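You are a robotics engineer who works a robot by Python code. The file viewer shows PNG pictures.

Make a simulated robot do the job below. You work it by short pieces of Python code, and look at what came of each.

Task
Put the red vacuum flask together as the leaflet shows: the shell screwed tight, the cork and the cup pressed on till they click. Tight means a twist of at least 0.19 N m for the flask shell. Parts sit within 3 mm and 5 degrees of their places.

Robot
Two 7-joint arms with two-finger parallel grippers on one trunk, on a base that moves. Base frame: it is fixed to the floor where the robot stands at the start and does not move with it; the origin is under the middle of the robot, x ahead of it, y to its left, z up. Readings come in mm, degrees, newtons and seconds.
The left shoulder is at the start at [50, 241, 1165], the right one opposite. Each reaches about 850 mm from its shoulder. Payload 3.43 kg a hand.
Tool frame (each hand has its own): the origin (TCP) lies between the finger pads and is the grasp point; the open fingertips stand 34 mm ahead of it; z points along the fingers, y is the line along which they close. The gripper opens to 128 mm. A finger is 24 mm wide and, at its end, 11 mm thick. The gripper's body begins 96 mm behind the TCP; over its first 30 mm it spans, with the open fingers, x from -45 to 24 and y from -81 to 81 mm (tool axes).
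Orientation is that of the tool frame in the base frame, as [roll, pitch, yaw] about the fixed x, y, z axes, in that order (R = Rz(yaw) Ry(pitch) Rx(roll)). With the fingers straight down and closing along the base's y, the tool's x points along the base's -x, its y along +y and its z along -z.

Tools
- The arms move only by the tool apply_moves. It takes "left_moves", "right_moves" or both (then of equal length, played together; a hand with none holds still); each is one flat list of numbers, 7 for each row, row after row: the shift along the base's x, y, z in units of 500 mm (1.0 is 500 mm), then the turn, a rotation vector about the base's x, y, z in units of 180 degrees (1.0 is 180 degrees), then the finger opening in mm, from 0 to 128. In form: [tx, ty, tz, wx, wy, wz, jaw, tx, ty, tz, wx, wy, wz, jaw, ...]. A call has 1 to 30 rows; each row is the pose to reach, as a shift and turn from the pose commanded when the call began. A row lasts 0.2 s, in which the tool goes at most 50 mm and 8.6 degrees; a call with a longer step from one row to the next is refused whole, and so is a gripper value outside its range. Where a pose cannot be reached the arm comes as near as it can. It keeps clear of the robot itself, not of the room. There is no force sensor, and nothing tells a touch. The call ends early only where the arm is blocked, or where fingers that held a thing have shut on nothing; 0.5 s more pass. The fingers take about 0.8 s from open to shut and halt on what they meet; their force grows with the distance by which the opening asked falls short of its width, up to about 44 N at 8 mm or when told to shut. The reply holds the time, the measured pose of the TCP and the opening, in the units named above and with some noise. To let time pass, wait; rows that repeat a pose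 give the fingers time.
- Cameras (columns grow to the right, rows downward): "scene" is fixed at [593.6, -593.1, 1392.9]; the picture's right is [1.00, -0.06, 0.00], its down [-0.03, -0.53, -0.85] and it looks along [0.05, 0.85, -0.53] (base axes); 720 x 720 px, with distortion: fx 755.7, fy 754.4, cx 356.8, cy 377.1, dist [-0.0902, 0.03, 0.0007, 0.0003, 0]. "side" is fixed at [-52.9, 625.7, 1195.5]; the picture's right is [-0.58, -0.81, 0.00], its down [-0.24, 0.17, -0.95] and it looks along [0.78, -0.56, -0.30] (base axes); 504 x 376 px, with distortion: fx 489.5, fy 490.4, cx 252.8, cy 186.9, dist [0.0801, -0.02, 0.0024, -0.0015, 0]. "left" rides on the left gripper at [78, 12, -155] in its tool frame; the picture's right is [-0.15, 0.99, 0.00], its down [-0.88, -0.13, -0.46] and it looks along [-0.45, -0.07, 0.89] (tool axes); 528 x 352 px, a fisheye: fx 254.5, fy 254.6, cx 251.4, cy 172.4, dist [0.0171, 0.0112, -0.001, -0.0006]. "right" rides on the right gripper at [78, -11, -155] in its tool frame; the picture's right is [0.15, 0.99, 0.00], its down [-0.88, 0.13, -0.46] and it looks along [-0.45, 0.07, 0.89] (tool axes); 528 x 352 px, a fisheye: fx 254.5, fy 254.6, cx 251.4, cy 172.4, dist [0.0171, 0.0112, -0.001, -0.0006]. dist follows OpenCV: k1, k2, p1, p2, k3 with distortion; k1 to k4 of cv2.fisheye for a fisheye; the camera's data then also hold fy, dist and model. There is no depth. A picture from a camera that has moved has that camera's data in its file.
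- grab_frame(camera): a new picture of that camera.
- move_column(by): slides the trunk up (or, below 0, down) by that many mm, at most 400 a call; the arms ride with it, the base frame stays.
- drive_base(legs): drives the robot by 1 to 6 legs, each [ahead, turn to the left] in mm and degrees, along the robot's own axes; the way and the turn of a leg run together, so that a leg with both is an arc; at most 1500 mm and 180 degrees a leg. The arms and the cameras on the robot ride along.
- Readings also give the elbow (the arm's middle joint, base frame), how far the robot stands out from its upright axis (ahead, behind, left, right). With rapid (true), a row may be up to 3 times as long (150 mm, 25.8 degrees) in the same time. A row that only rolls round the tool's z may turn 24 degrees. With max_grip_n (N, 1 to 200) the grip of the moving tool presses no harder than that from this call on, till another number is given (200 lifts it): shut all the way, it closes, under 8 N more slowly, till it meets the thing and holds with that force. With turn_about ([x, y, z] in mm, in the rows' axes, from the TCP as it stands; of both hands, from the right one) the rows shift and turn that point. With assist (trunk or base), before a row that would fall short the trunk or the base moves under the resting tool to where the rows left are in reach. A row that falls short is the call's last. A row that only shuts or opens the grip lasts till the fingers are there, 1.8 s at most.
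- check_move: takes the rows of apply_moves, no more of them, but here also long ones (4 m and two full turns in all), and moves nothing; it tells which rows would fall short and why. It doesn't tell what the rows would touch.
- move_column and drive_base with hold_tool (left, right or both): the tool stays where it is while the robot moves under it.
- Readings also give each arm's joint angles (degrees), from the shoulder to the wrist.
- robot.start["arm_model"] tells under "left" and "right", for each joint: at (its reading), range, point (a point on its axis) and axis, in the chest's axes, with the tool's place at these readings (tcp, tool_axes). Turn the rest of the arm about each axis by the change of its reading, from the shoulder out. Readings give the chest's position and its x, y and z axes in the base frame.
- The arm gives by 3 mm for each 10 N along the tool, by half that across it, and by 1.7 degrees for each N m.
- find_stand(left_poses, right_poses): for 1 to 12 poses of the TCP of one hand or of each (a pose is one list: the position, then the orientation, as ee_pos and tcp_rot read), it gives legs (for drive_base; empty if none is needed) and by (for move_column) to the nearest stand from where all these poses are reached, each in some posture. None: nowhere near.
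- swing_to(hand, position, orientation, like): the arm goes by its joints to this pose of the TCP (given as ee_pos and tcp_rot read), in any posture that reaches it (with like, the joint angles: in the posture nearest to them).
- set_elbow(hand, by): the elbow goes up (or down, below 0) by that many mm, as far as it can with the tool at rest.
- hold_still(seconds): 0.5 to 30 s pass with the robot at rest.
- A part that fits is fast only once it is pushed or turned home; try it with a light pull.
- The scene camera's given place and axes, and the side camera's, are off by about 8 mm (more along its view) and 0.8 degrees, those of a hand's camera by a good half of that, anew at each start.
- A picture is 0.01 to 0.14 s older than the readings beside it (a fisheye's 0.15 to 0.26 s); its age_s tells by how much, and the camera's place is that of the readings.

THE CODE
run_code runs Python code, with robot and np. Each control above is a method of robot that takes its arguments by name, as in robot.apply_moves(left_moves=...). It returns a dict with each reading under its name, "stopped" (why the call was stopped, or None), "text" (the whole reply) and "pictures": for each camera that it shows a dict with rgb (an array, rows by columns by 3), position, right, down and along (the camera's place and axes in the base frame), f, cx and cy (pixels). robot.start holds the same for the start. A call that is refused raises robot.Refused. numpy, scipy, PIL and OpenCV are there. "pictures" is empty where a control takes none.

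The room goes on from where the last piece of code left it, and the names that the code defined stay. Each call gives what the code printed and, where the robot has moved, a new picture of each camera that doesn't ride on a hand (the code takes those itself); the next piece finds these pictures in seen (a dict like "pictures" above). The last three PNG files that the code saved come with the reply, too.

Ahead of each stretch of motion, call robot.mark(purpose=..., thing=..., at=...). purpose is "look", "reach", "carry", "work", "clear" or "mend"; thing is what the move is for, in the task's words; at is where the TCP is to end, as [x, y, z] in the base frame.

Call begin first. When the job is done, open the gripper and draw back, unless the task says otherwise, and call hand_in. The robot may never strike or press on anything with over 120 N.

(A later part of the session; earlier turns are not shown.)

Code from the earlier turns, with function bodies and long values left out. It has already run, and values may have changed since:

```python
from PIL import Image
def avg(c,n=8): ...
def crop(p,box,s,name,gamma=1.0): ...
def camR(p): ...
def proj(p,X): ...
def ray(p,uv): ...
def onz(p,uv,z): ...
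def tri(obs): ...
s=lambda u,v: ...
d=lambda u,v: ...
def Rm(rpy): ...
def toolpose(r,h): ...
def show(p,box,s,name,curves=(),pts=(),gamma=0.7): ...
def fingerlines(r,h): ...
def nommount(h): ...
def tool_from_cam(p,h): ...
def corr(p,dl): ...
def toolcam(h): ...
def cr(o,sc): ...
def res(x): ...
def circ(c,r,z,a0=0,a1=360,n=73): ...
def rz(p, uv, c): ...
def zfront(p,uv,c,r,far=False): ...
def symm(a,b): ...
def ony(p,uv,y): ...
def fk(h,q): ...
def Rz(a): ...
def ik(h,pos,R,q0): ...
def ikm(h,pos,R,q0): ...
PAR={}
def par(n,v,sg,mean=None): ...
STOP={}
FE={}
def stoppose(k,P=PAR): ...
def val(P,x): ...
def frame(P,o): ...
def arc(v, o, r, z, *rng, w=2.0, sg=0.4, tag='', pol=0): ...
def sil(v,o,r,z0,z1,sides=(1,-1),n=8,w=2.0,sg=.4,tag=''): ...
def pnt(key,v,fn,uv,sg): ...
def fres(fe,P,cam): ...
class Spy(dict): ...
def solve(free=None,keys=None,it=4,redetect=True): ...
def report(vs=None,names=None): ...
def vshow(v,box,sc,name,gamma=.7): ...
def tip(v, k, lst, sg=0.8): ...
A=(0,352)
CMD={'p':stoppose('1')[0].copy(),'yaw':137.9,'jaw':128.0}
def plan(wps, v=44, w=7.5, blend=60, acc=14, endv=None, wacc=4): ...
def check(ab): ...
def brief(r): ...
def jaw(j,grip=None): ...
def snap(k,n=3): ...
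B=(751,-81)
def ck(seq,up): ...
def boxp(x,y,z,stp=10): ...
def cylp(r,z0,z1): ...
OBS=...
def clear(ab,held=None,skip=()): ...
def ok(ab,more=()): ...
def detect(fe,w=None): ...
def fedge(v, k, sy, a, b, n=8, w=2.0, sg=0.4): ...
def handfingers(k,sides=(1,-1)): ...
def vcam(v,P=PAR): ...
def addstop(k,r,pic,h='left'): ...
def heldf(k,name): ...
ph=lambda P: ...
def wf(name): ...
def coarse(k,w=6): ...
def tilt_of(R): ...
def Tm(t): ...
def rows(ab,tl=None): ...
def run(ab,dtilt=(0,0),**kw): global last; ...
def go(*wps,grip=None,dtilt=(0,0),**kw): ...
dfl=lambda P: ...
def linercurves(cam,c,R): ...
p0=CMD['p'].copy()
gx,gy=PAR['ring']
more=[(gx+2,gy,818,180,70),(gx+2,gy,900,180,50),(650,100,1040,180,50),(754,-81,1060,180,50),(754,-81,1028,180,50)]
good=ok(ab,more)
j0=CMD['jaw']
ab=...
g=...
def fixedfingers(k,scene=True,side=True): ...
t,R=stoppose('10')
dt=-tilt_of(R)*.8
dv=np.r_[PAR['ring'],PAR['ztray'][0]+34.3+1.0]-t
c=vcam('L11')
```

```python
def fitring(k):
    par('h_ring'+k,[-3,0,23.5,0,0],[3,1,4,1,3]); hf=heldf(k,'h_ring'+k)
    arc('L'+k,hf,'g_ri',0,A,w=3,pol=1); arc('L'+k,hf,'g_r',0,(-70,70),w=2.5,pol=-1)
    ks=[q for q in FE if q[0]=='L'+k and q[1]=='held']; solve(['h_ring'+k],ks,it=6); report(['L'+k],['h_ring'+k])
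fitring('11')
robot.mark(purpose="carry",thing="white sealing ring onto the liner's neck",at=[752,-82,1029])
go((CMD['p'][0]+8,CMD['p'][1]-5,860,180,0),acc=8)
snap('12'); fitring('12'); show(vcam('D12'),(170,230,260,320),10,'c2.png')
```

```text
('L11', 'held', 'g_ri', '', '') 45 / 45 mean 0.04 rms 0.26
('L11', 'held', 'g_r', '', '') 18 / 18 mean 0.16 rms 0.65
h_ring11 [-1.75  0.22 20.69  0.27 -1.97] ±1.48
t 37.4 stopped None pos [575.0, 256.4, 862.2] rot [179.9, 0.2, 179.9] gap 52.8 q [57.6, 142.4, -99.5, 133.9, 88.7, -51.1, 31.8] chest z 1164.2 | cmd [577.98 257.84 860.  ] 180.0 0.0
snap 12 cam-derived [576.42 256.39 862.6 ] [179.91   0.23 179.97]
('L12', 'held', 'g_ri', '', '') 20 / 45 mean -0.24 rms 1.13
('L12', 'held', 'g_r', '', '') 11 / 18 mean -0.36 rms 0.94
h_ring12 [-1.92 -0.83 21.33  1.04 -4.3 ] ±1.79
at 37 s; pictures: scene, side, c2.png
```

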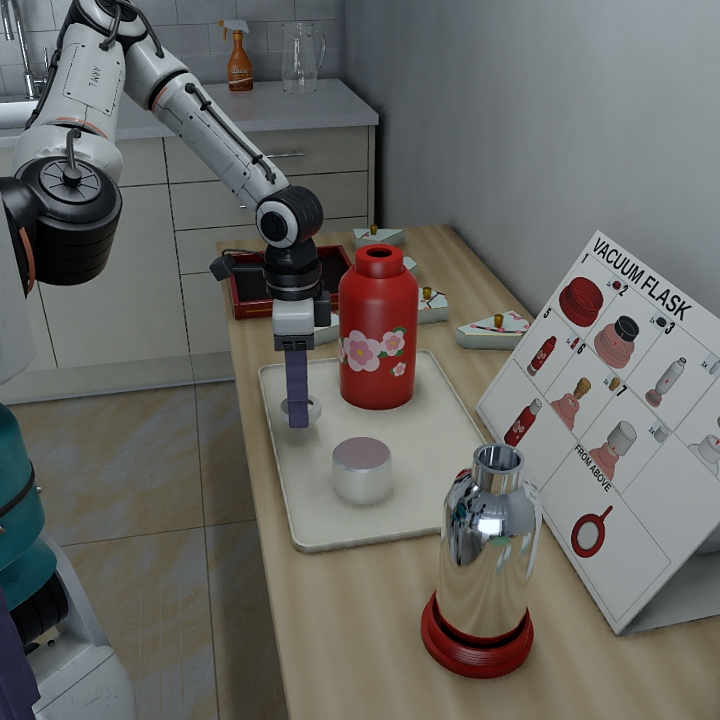

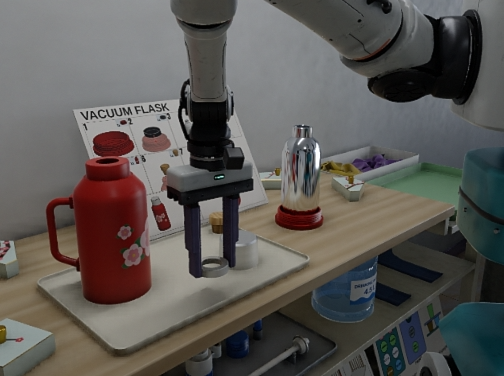

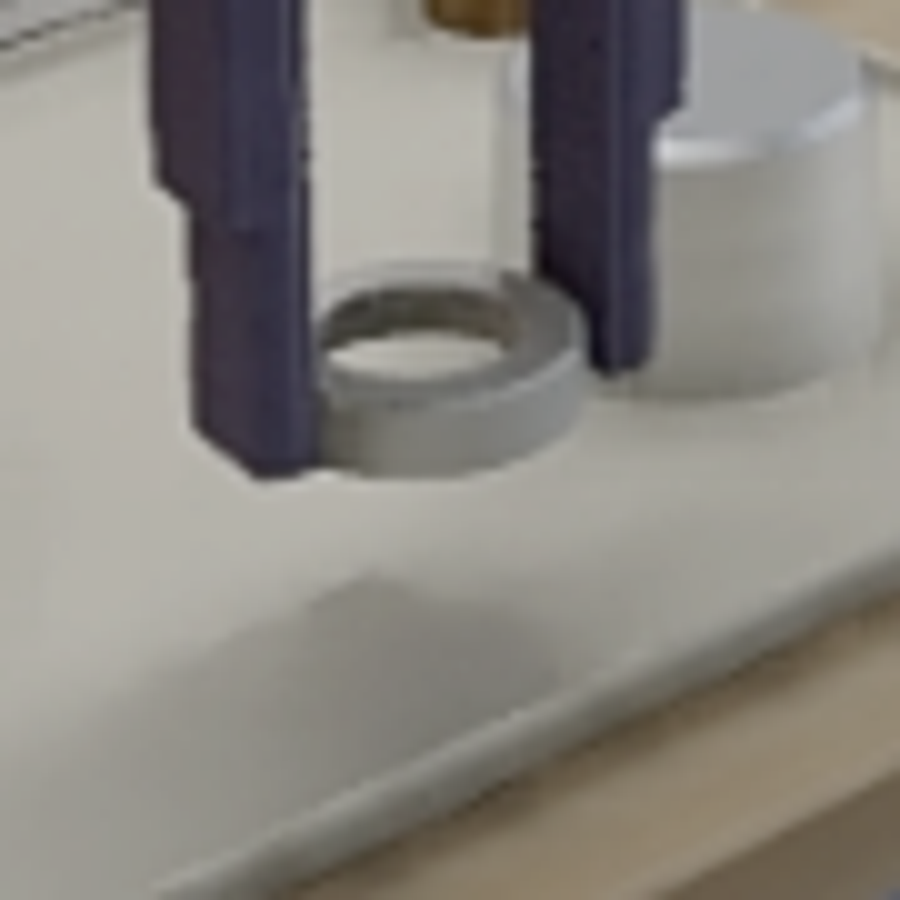

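```python
def enh(p,box,sc,lo=None,hi=None):
    a=p['rgb'][box[1]:box[3],box[0]:box[2]].astype(float); lo=np.percentile(a,15) if lo is None else lo; hi=np.percentile(a,99) if hi is None else hi
    im=Image.fromarray(np.clip((a-lo)/(hi-lo)*255,0,255).astype(np.uint8)); return im.resize((im.width*sc,im.height*sc),Image.BICUBIC)
def side_by(ims,name):
    im=Image.new('RGB',(sum(i.width for i in ims),max(i.height for i in ims))); x=0
    for i in ims: im.paste(i,(x,0)); x+=i.width
    im.save(name)
side_by([enh(vcam('L11'),(200,105,295,195),8),enh(vcam('L12'),(200,105,295,195),8)],'c1.png')
def toolcurves(v,k,h):
    t,R=stoppose(k); c=vcam(v); g=STOP[k][2]/2+1
    cs=[circ(h[:2],16.8,h[2]),circ(h[:2],26.6,h[2])]+[np.array([[12,sg*g,0],[12,sg*g,34.3],[12,sg*(g+9.5),34.3],[-12,sg*(g+9.5),34.3],[-12,sg*g,34.3],[-12,sg*g,0]]) for sg in(1,-1)]
    return [proj(c,x@R.T+t) for x in cs]
h=np.array([-2,0,21.5])
side_by([show(vcam('D11'),(180,260,245,315),11,None,toolcurves('D11','11',h)),show(vcam('D12'),(180,235,245,290),11,None,toolcurves('D12','12',h))],'c2.png')
side_by([show(vcam('S11'),(265,405,325,460),12,None,toolcurves('S11','11',h)),show(vcam('S12'),(270,380,330,435),12,None,toolcurves('S12','12',h))],'c3.png')
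```

```text
at 37 s; pictures: c1.png, c2.png, c3.png
```

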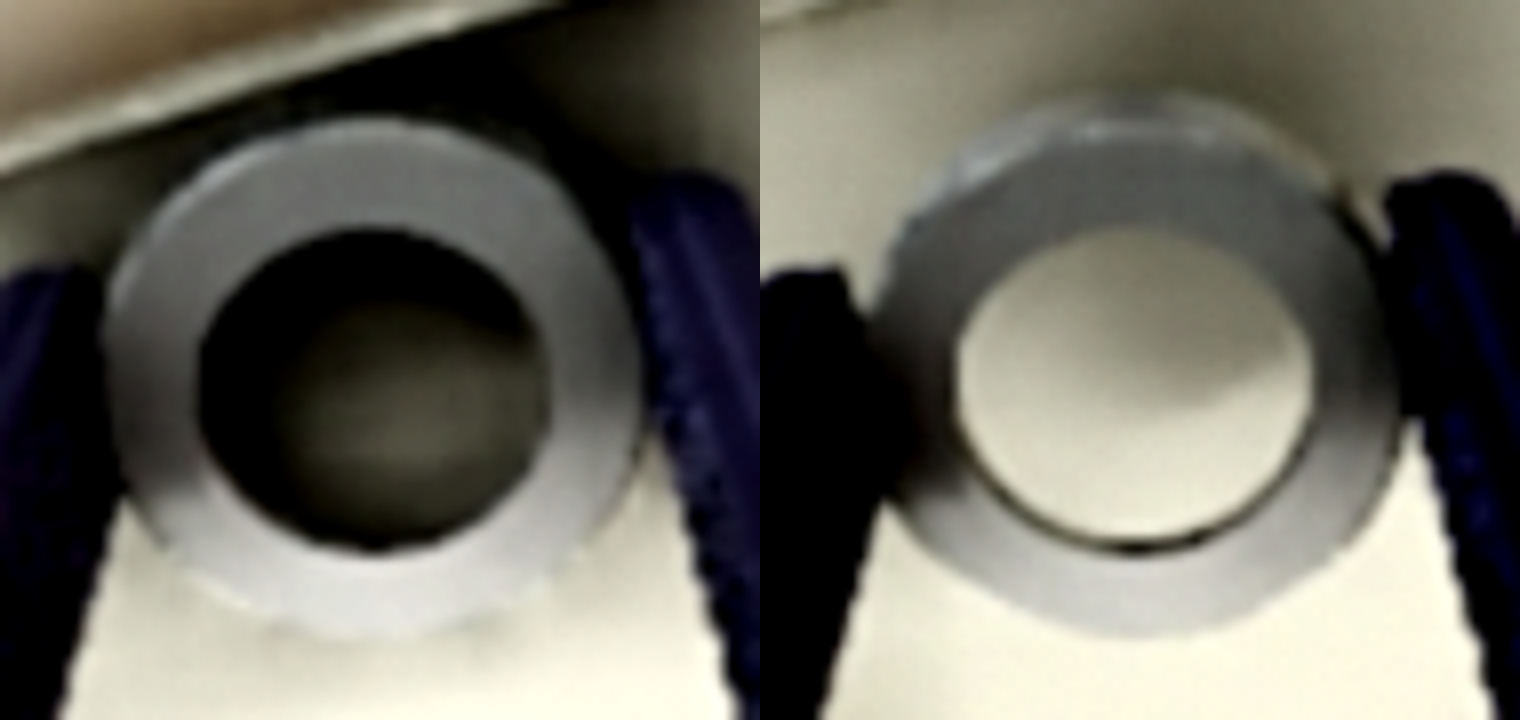

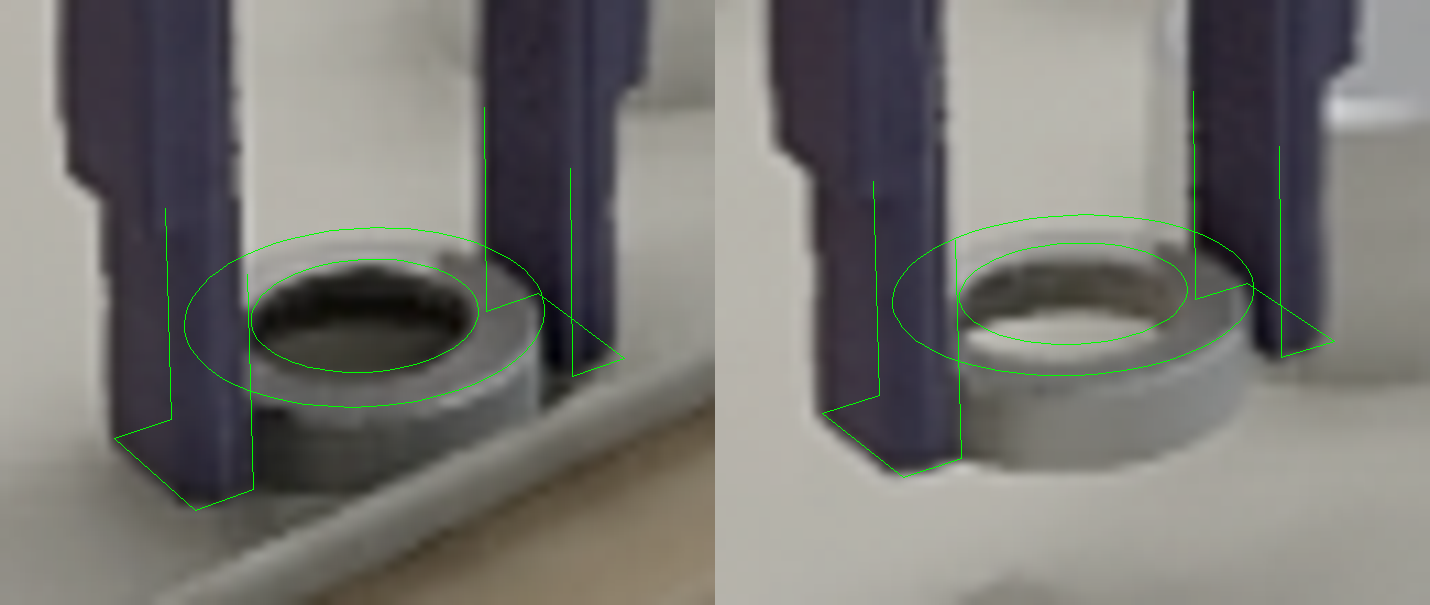

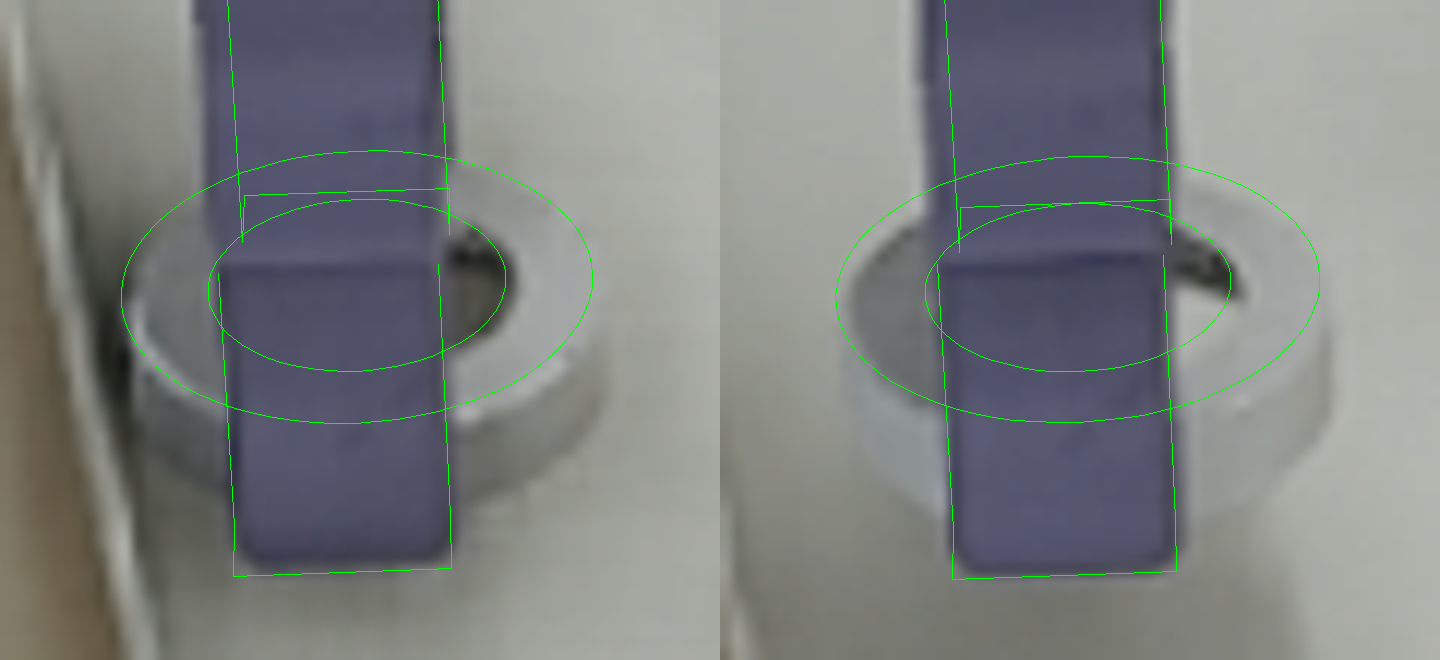

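```python
for k in [k for k in FE if k[0] in('L11','L12')]: del FE[k]
par('ltop',[752,-82,1002.5,0,0],[3,3,1.5,.5,.5]); par('l_ro',21.5,1); par('l_ri2',17,1)
arc('S12',wf('ltop'),'l_ro',0,(90,270),w=2); arc('S12',wf('ltop'),'l_ri2',0,(-80,80),w=2,pol=1); arc('D12',wf('ltop'),'l_ri2',0,A,w=1.5,pol=1,sg=.8)
solve(['ltop','l_ro','l_ri2'],[k for k in FE if k[0] in('S12','D12')],it=8); report(['S12','D12'],['ltop','l_ro','l_ri2'])
RH=cylp(27,22,36); tx,ty=PAR['ltop'][:2]+[-2.7+1.5,0]
for wp in ([(655,180,925,180,0),(735,50,1060,180,0),(tx,ty,1068,180,0),(tx,ty,1046,180,0)],[(650,130,930,180,0),(720,20,1060,180,0),(tx,ty,1068,180,0),(tx,ty,1046,180,0)]):
    ab=plan(wp,blend=[60,70,16],v=40,acc=10); cl=clear(ab,RH,skip=['ring']); print(cl)
    if ok(ab,[(tx,ty,1025,180,0)]) and cl['shell']>20 and cl['cup']>20:
        run(ab); snap('13'); t,R=stoppose('13'); h=np.array([-2.7,0,22.7])
        show(vcam('L13'),(170,70,330,220),7,'c1.png'); show(vcam('S13'),(455,400,555,500),9,'c2.png',toolcurves('S13','13',h)); show(vcam('D13'),(275,90,335,150),14,'c3.png',toolcurves('D13','13',h)); break
```

```text
('S12', 'held', 'l_ro', '', '') 22 / 23 mean -0.02 rms 0.29
('S12', 'held', 'l_ri2', '', '') 21 / 21 mean 0.01 rms 0.23
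('D12', 'held', 'l_ri2', '', '') 43 / 45 mean 0.22 rms 0.62
ltop [ 751.21  -82.94 1001.87    0.06   -0.03] ±0.70; l_ro [21.35] ±0.21; l_ri2 [17.6] ±0.24
{'shell': 33, 'liner': 7, 'cup': 26, 'cork': 132, 'base': 190, 'leaflet': 197}
16 every row is in reach
t 41.5 stopped None pos [748.3, -84.3, 1045.1] rot [-179.8, 0.1, 180.0] gap 52.8 q [94.3, 66.6, -74.0, 100.7, 95.6, -109.0, 77.4] chest z 1164.9 | cmd [ 750.01  -82.94 1046.  ] 180.0 0.0
snap 13 cam-derived [ 747.7   -84.34 1045.49] [-179.79    0.11 -179.99]
at 42 s; pictures: scene, side, c1.png, c2.png, c3.png
```

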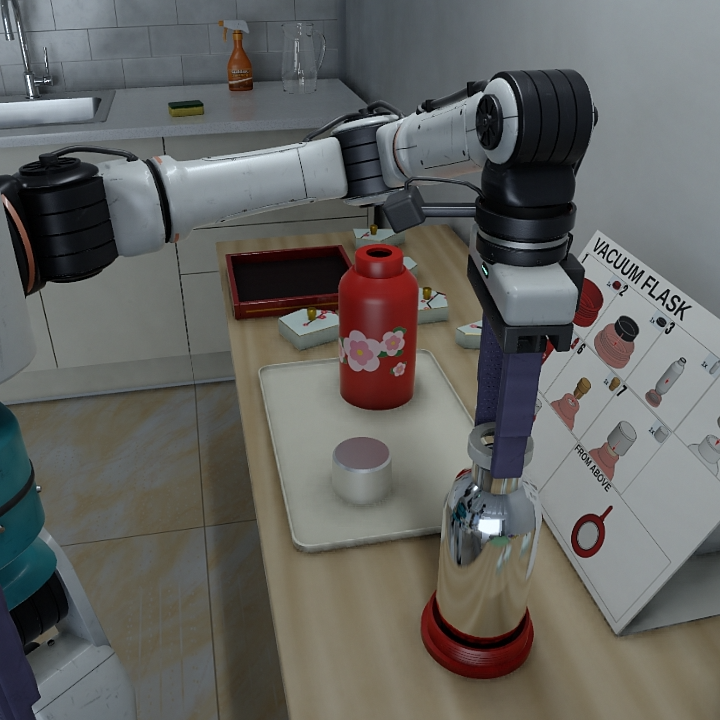

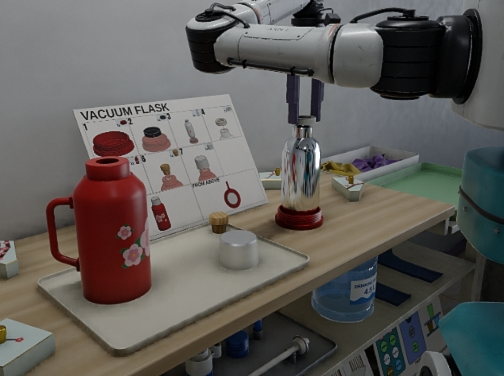

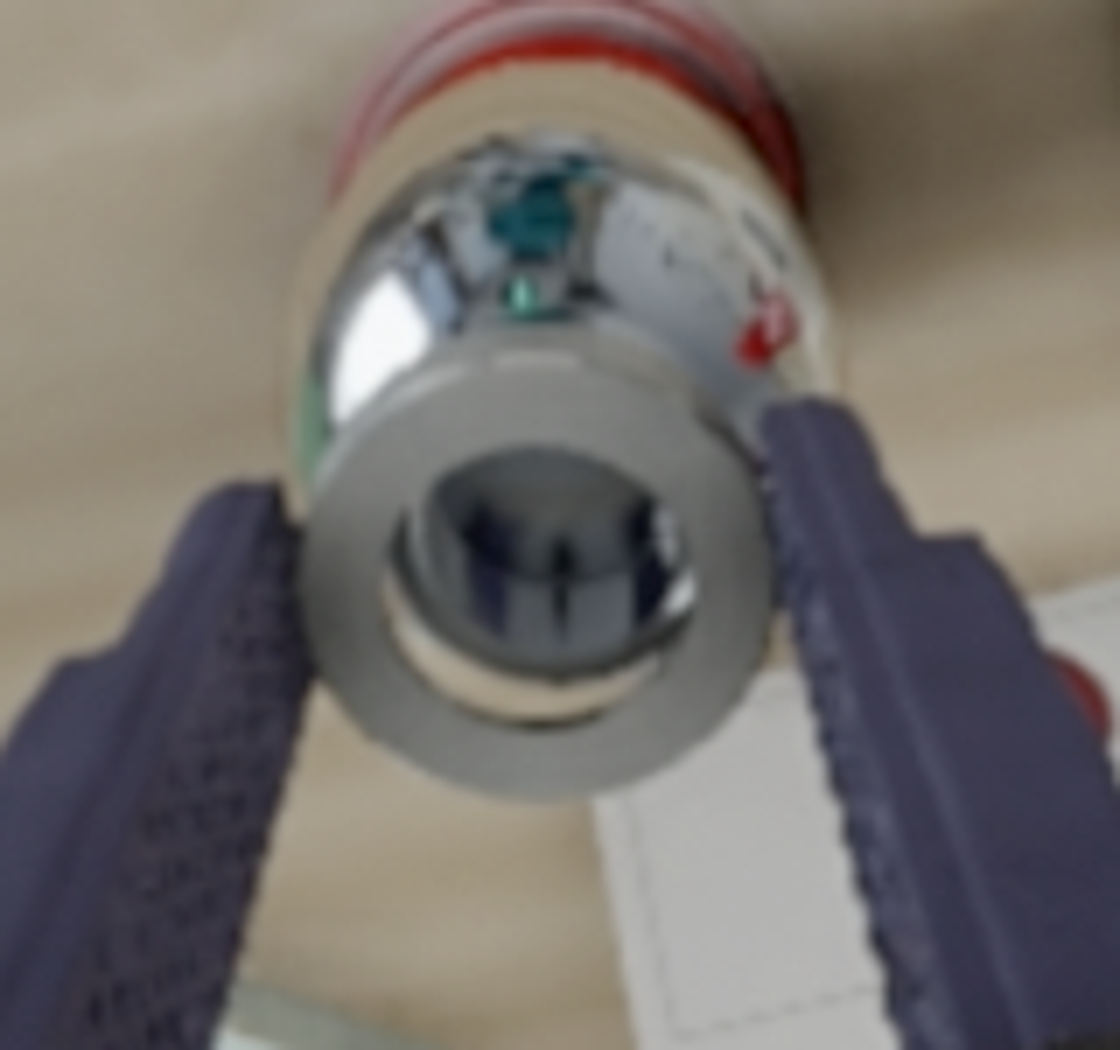

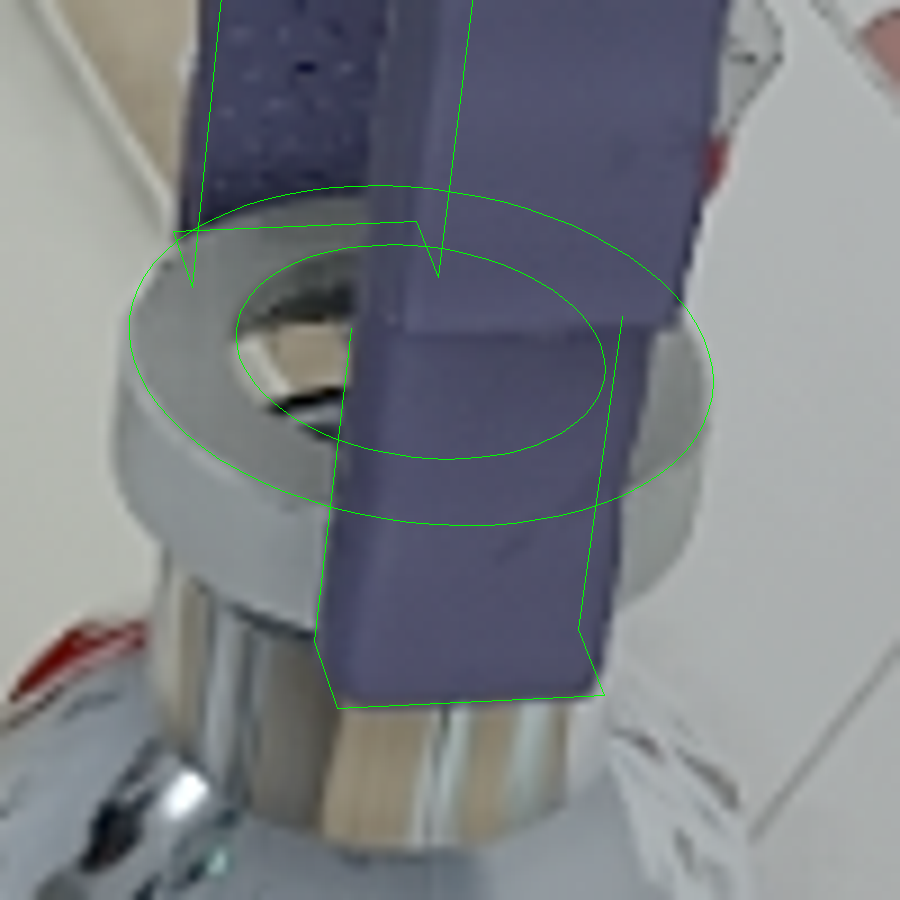

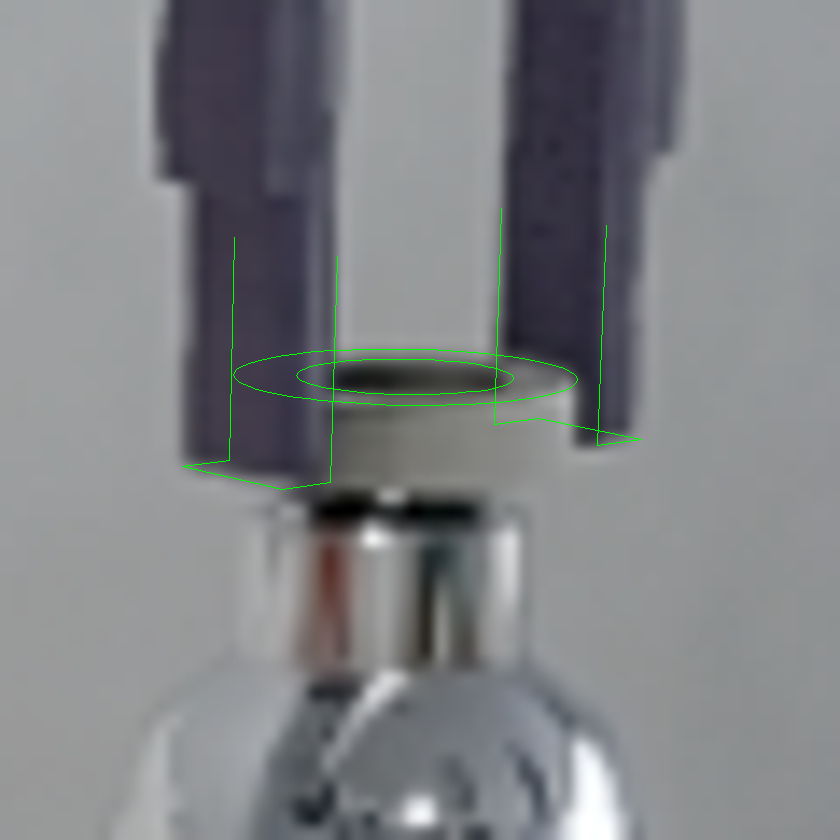

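```python
k='13'; par('h_ring',[-2.7,0,22.7,0,0],[2,.3,1,.5,1.5]); hf=heldf(k,'h_ring')
arc('L13',hf,'g_ri',0,(-60,60),w=2); arc('L13',hf,'g_r',0,(125,235),w=2); arc('S13',hf,'g_r',0,(205,270),w=2); sil('S13',hf,'g_r',-10,-2,n=4)
arc('L13',wf('ltop'),'l_ro',0,(150,225),w=2.5,pol=1)
for sy in(1,-1): fedge('L13',k,sy,(-1,0,15),(-1,0,-20))
fedge('S13',k,-1,(1,1,None),(-1,1,None),w=2.5); fedge('S13',k,1,(1,0,20),(1,0,-40),w=2.5); fedge('D13',k,-1,(-1,0,15),(-1,0,-40)); fedge('D13',k,1,(1,1,None),(-1,1,None),n=4)
def landmarks(k,cup=True,cork=True,shell=True):
    if cork: arc('L'+k,'cork','k_r','k_zt',(70,290),sg=.8)
    if cup: arc('L'+k,'cup','c_rt','c_zt',A,sg=.8)
    if shell: arc('L'+k,'shell','s_r','ztray',(-60,60))
landmarks(k); arc('L13','base','b_rf','b_zf',(-75,-40),(40,75))
ks=[q for q in FE if q[0] in('L13','S13','D13','S12','D12')]
solve(['st_13','gap_13','h_ring','ltop'],ks,it=8); report(['L13','S13','D13'],['st_13','h_ring','ltop'])
t,R=stoppose(k); c,Rr=hf(PAR); print('tcp',t,tilt_of(R),'ring top',c,tilt_of(Rr))
vshow('L13',(170,70,330,220),7,'c1.png'); vshow('S13',(455,400,555,500),9,'c2.png')
```

```text
('L13', 'held', 'g_ri', '', '') 15 / 16 mean 0.08 rms 0.56
('L13', 'held', 'g_r', '', '') 14 / 14 mean 0.01 rms 0.29
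('S13', 'held', 'g_r', '', '') 8 / 9 mean 0.09 rms 0.22
('S13', 'held', 'g_r', 'sil', '') 8 / 8 mean -0.45 rms 0.50
('L13', 'held', 'l_ro', '', '') 10 / 10 mean 0.20 rms 0.32
('L13', 'fin', 1, (-1, 0, 15), (-1, 0, -20)) 8 / 8 mean -0.27 rms 0.35
('L13', 'fin', -1, (-1, 0, 15), (-1, 0, -20)) 8 / 8 mean 0.09 rms 0.11
('S13', 'fin', -1, (1, 1, None), (-1, 1, None)) 8 / 8 mean -0.10 rms 0.16
('S13', 'fin', 1, (1, 0, 20), (1, 0, -40)) 6 / 8 mean 1.91 rms 1.92
('D13', 'fin', -1, (-1, 0, 15), (-1, 0, -40)) 8 / 8 mean 0.25 rms 0.29
('D13', 'fin', 1, (1, 1, None), (-1, 1, None)) 4 / 4 mean -0.18 rms 0.27
('L13', 'cork', 'k_r', 'k_zt', '') 27 / 28 mean -0.31 rms 0.48
('L13', 'cup', 'c_rt', 'c_zt', '') 37 / 45 mean 0.20 rms 0.77
('L13', 'shell', 's_r', 'ztray', '') 16 / 16 mean -0.03 rms 0.13
('L13', 'base', 'b_rf', 'b_zf', '') 6 / 10 mean -0.05 rms 0.28
st_13 [-0.6  -0.29  0.23  0.45 -0.22  0.23] ±0.22; h_ring [-2.99  0.06 24.12 -0.   -0.64] ±0.49; ltop [ 751.28  -82.27 1001.32    0.09    0.14] ±0.36
tcp [ 747.4   -84.61 1045.53] [ 0.24 -0.33] ring top [ 750.53  -84.44 1021.43] [ 0.24 -0.97]
at 42 s; pictures: c1.png, c2.png
```

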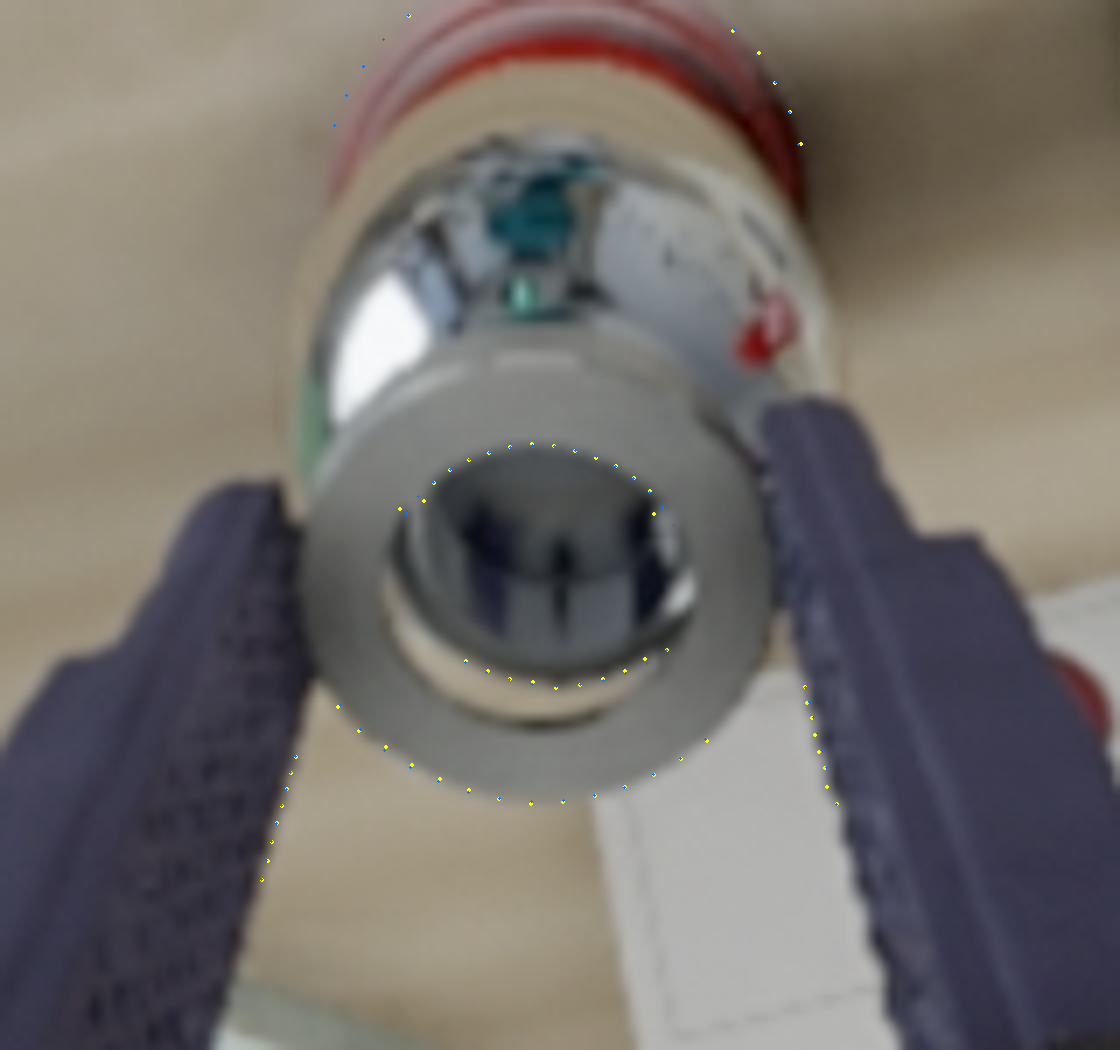

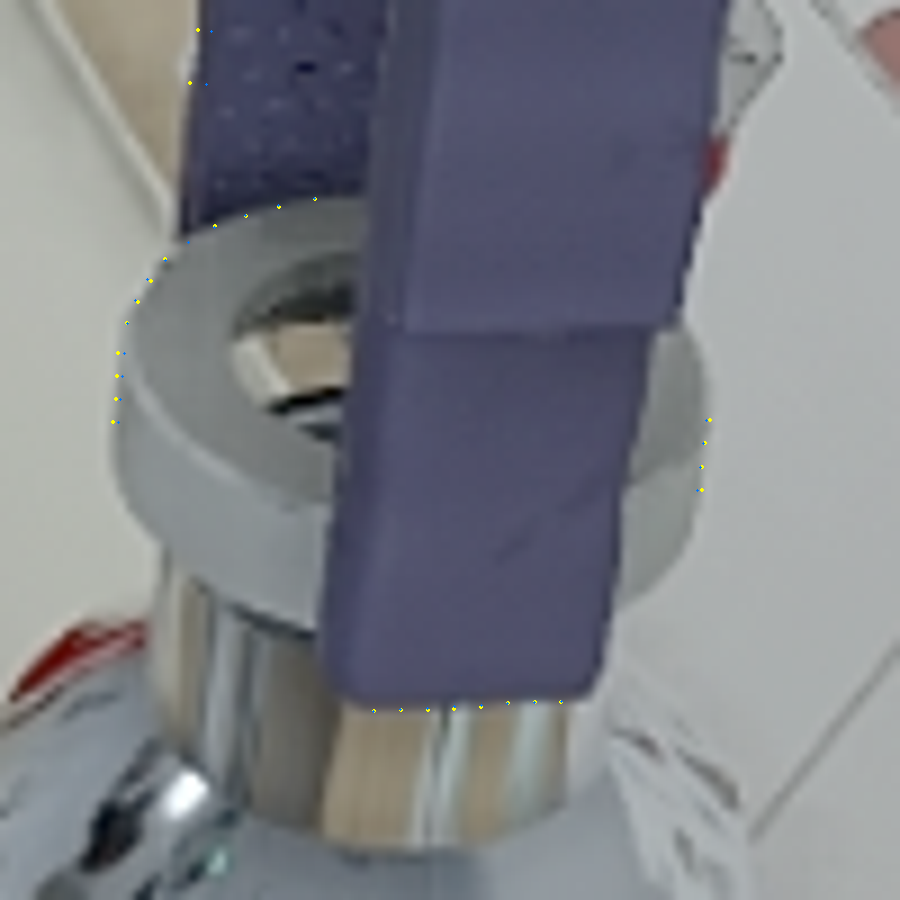

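```python
del FE[('S13','fin',1,(1,0,20),(1,0,-40))]
def ringfit(k):
    hf=heldf(k,'h_ring'); arc('S'+k,hf,'g_r',0,(205,270),w=2.5); sil('S'+k,hf,'g_r',-10,-2,n=4,w=2.5); fedge('S'+k,k,-1,(1,1,None),(-1,1,None),w=3); fedge('D'+k,k,-1,(-1,0,15),(-1,0,-40)); landmarks(k)
    arc('L'+k,wf('ltop'),'l_ro',0,(160,205),w=2.5,pol=1)
    solve(['st_'+k],[q for q in FE if q[0][1:]==k],it=8); c,Rr=hf(PAR); print('ring top',c,tilt_of(Rr)); return c
dv=PAR['ltop'][:3]-c; dv[2]=-5
go((*(CMD['p']+dv),180,0),acc=5); snap('14'); c=ringfit('14'); dv=PAR['ltop'][:3]+[0,0,3]-c; print(dv)
if np.hypot(*dv[:2])<1.0:
    go((*(CMD['p']+dv*[.7,.7,1]),180,0),acc=4,endv=2.5); snap('15'); c=ringfit('15'); k='15'
else: k='14'
vshow('L'+k,(170,70,330,220),6,'c1.png'); vshow('S'+k,(455,400,555,500),8,'c2.png')
```

```text
t 42.4 stopped None pos [749.7, -81.0, 1042.2] rot [-179.8, 0.2, 180.0] gap 52.8 q [93.8, 67.2, -74.1, 101.1, 95.4, -108.5, 77.0] chest z 1164.9 | cmd [ 750.76  -80.78 1041.  ] 180.0 0.0
snap 14 cam-derived [ 748.13  -81.5  1041.54] [-179.67    0.12  179.99]
ring top [ 751.51  -81.7  1017.48] [-0.25 -0.7 ]
[ -0.24  -0.57 -13.16]
t 43.5 stopped None pos [748.7, -83.6, 1029.5] rot [-179.8, 0.2, 180.0] gap 52.8 q [92.3, 67.4, -74.5, 101.5, 94.5, -106.9, 77.0] chest z 1165.0 | cmd [ 750.59  -81.18 1027.84] 180.0 0.0
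snap 15 cam-derived [ 748.69  -82.1  1029.86] [-179.71    0.15  179.98]
ring top [ 751.8   -83.88 1005.29] [-0.11 -0.61]
at 44 s; pictures: scene, side, c1.png, c2.png
```

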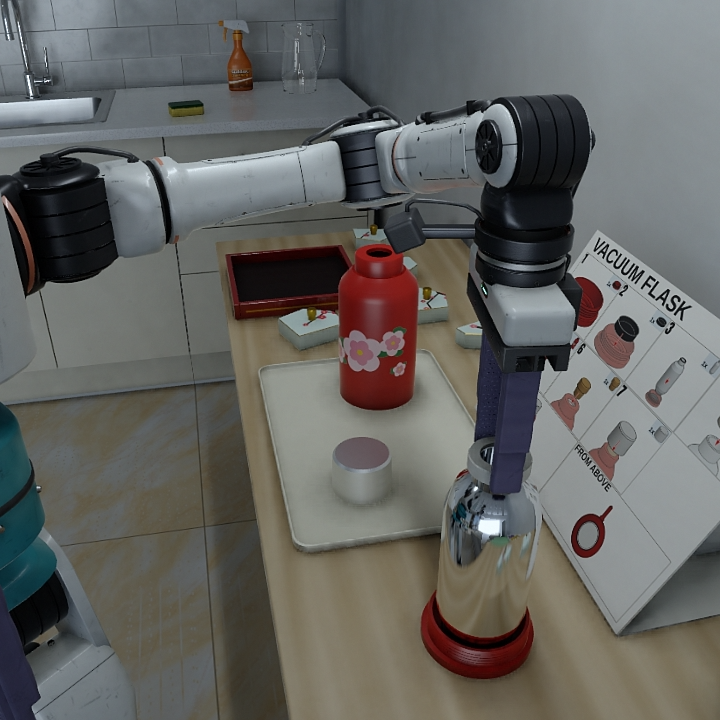

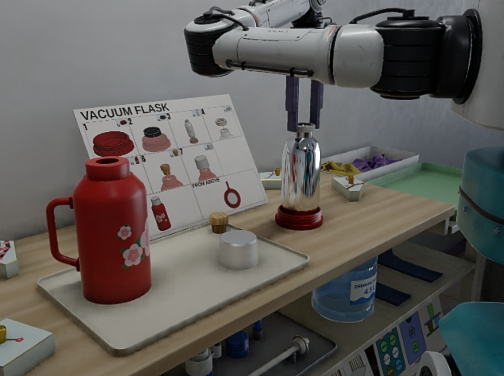

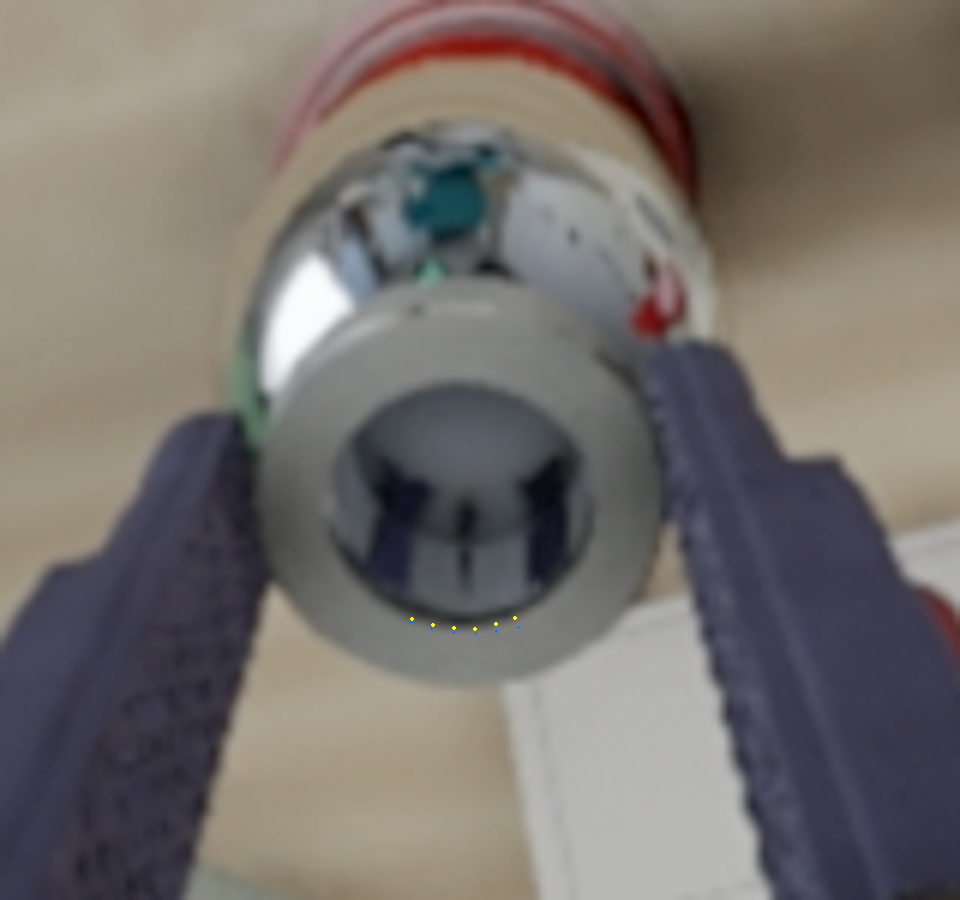

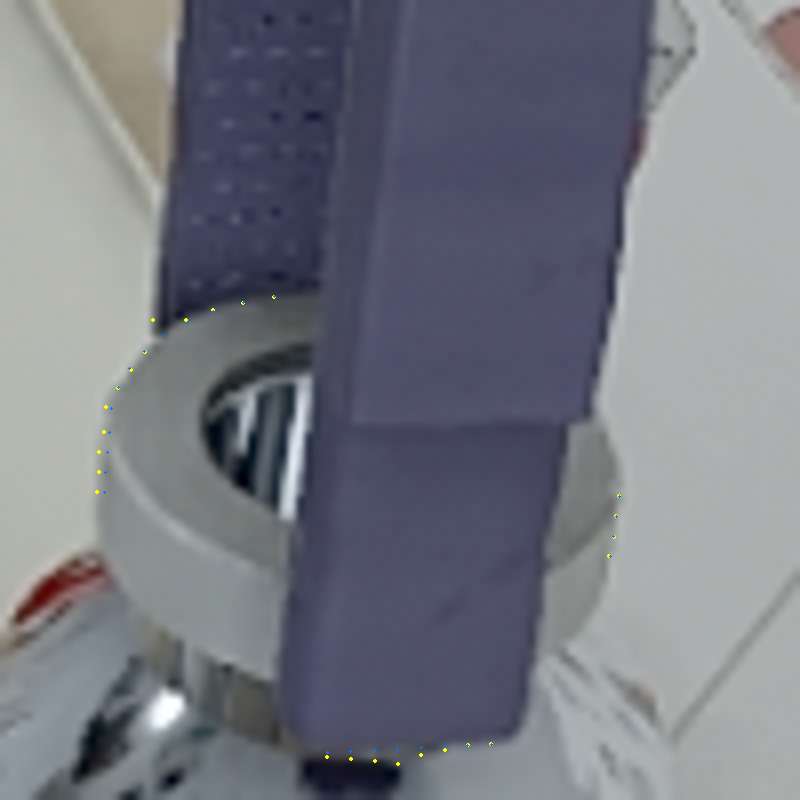

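```python
for k in [k for k in FE if k[0] in('L15',) and k[1]=='held']: del FE[k]
print('handle',tri([(vcam('L6'),(1338/3,247/3)),(vcam('D0'),d(72,490))]),PAR['shell'],PAR['s_zt'])
Sc=vcam('S0'); print('neck foot',zfront(Sc,s(517,193),PAR['shell'],32.5))
p0=CMD['p'].copy(); sx,sy=PAR['shell']; YW=262
OBS['liner']=[(751.4,-82.5),[(43.5,790,975),(27,975,1006)]]; OBS.pop('ring',None)
j0=CMD['jaw']; CMD['jaw']=72
for wp,bl in (([(p0[0],p0[1],1075,182,76),(sx,sy,1075,YW,86),(sx,sy,1050,YW,86)],[28,20]),([(p0[0],p0[1],1075,182,76),(660,150,1100,220,80),(sx,sy,1075,YW,86),(sx,sy,1050,YW,86)],[28,100,20])):
    ab=plan(wp,blend=bl,w=8.4); print(clear(ab))
    for m in ([(sx,sy,1014),(sx,sy,1090),(720,130,1250),(*B,1250),(*B,1025)],[(sx,sy,1014),(sx,sy,1060),(640,240,1110),(680,60,1250),(*B,1250),(*B,1025)]):
        ok(ab,[(*x,YW,60) for x in m])
CMD['jaw']=j0
```

```text
handle (array([737.84, 456.76, 936.76]), [2.1, 2.1]) [691.11 376.  ] [1003.39]
neck foot 979.6
{'shell': 16, 'liner': 8, 'cup': 209, 'cork': 214, 'base': 184, 'leaflet': 176}
15 left hand would fall short: row 6, 7, 8, 9, 10, 11, 12, 13, 14, 15, 16, 17, 18, 19 (row 6: joint 6 at its end (1 is at the shoulder); short by 19.0 mm and 3.0 degrees; another posture of the arm reach
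15 left hand would fall short: row 6, 7, 8, 9, 10, 11, 12, 13, 14, 15, 16, 17, 18, 19, 20 (row 6: joint 6 at its end (1 is at the shoulder); short by 19.0 mm and 3.0 degrees; another posture of the arm r
{'shell': 16, 'liner': 8, 'cup': 225, 'cork': 214, 'base': 184, 'leaflet': 176}
16 left hand would fall short: row 6, 7, 8, 9, 10, 11, 12, 13, 14, 15, 16, 17, 18, 19, 20 (row 6: joint 1, 6 at its end (1 is at the shoulder); short by 12.0 mm and 2.0 degrees; another posture of the ar
16 left hand would fall short: row 6, 7, 8, 9, 10, 11, 12, 13, 14, 15, 16, 17, 18, 19, 20, 21 (row 6: joint 1, 6 at its end (1 is at the shoulder); short by 12.0 mm and 2.0 degrees; another posture of th
at 44 s; pictures: scene, side
```

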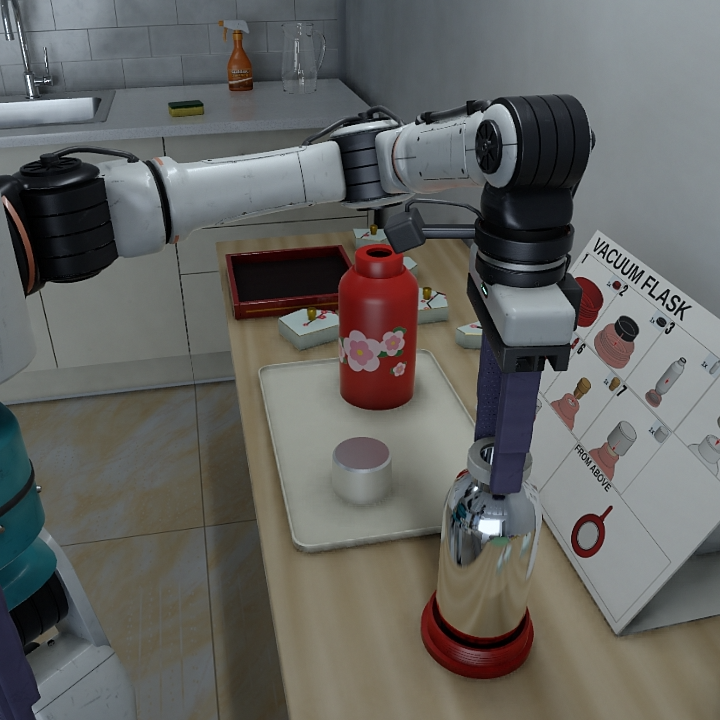

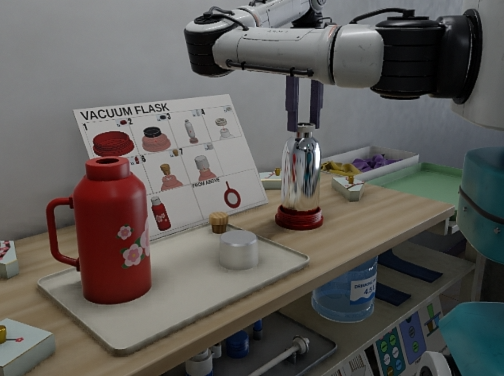

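```python
j0=CMD['jaw']; CMD['jaw']=72; up=60
for wp,bl in (([(sx,sy,1070-up,YW,86),(sx,sy,1050-up,YW,86)],[20]),([(690,150,1060-up,220,80),(sx,sy,1058-up,YW,86)],[100])):
    ab=plan(wp,blend=bl,w=8.4)
    for m in ([(sx,sy,1014),(sx,sy,1090),(720,130,1250),(*B,1250),(*B,1025)],[(sx,sy,1014),(sx,sy,1060),(640,240,1110),(680,60,1250),(*B,1250),(*B,1025)],[(sx,sy,1014),(sx,sy,1060),(690,250,1090),(690,70,1120),(700,40,1250),(*B,1250),(*B,1025)]):
        ok(ab,[(x[0],x[1],x[2]-up,YW,60) for x in m])
CMD['jaw']=j0
```

```text
14 every row is in reach
14 every row is in reach
14 every row is in reach
14 every row is in reach
14 every row is in reach
14 every row is in reach
at 44 s; pictures: scene, side
```

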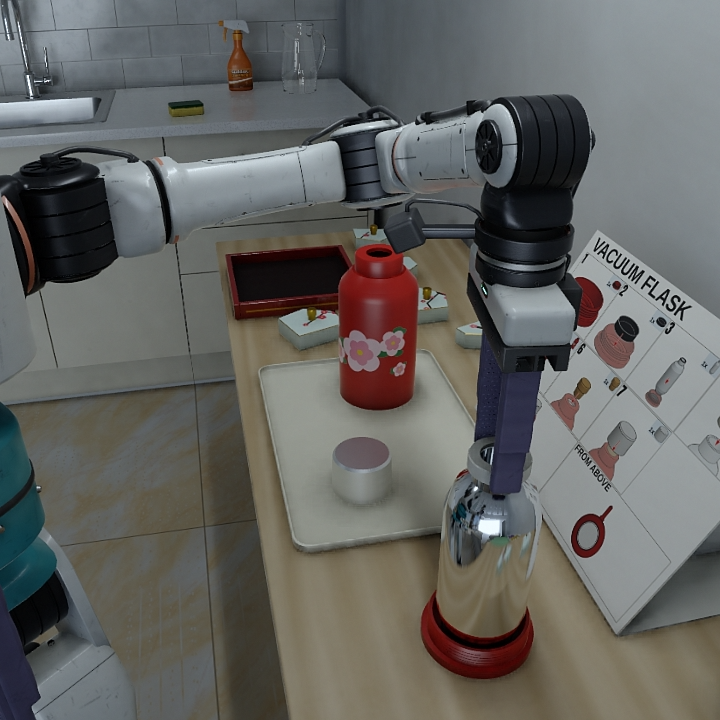

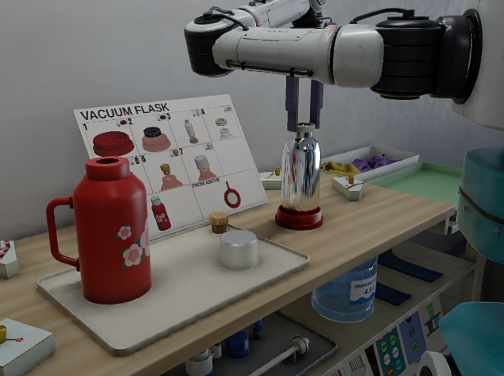

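```python
robot.mark(purpose="clear",thing="white sealing ring",at=[749,-82,1089])
jaw(80)
r=robot.move_column(by=60); last=r; CMD['p'][2]+=60; brief(r)
assert not r['stopped'] and abs(r['left_ee_pos'][2]-CMD['p'][2])<5
robot.mark(purpose="reach",thing="red flask shell",at=[691,376,1015])
ab=plan([(sx+1.5,sy,1072,YW,84),(sx+1.5,sy,1050,YW,84)],blend=[20],w=8.4); print(clear(ab))
if ok(ab,[(*x,YW,60) for x in [(sx,sy,1014),(sx,sy,1090),(720,130,1250),(*B,1250),(*B,1025)]]):
    run(ab); snap('16'); c=vcam('L16'); show(c,(0,0,528,352),3,'c1.png',[proj(c,circ(PAR['shell'],17.5,1003.4))]); show(vcam('S16'),(455,420,555,520),8,'c2.png')
```

```text
t 44.3 stopped None pos [748.7, -83.8, 1029.5] rot [-179.8, 0.1, 180.0] gap 79.5 q [92.3, 67.4, -74.5, 101.6, 94.5, -106.9, 77.1] chest z 1164.9 | cmd [ 750.59  -81.18 1027.84] 180.0 80.0
t 45.6 stopped None pos [750.0, -82.7, 1087.7] rot [-179.9, 0.1, 180.0] gap 79.5 q [92.5, 67.4, -74.9, 101.5, 94.6, -106.8, 77.0] chest z 1224.1 | cmd [ 750.59  -81.18 1087.84] 180.0 80.0
{'shell': 15, 'liner': 45, 'cup': 213, 'cork': 227, 'base': 240, 'leaflet': 175}
14 every row is in reach
t 48.7 stopped None pos [692.8, 372.6, 1051.9] rot [-180.0, -0.1, -97.8] gap 82.6 q [82.0, 133.0, -78.0, 96.1, 96.2, -95.4, 88.3] chest z 1224.8 | cmd [ 692.61  376.   1050.  ] 262.0 84.0
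snap 16 cam-derived [ 692.54  374.45 1050.87] [-179.98   -0.02  -97.81]
at 49 s; pictures: scene, side, c1.png, c2.png
```

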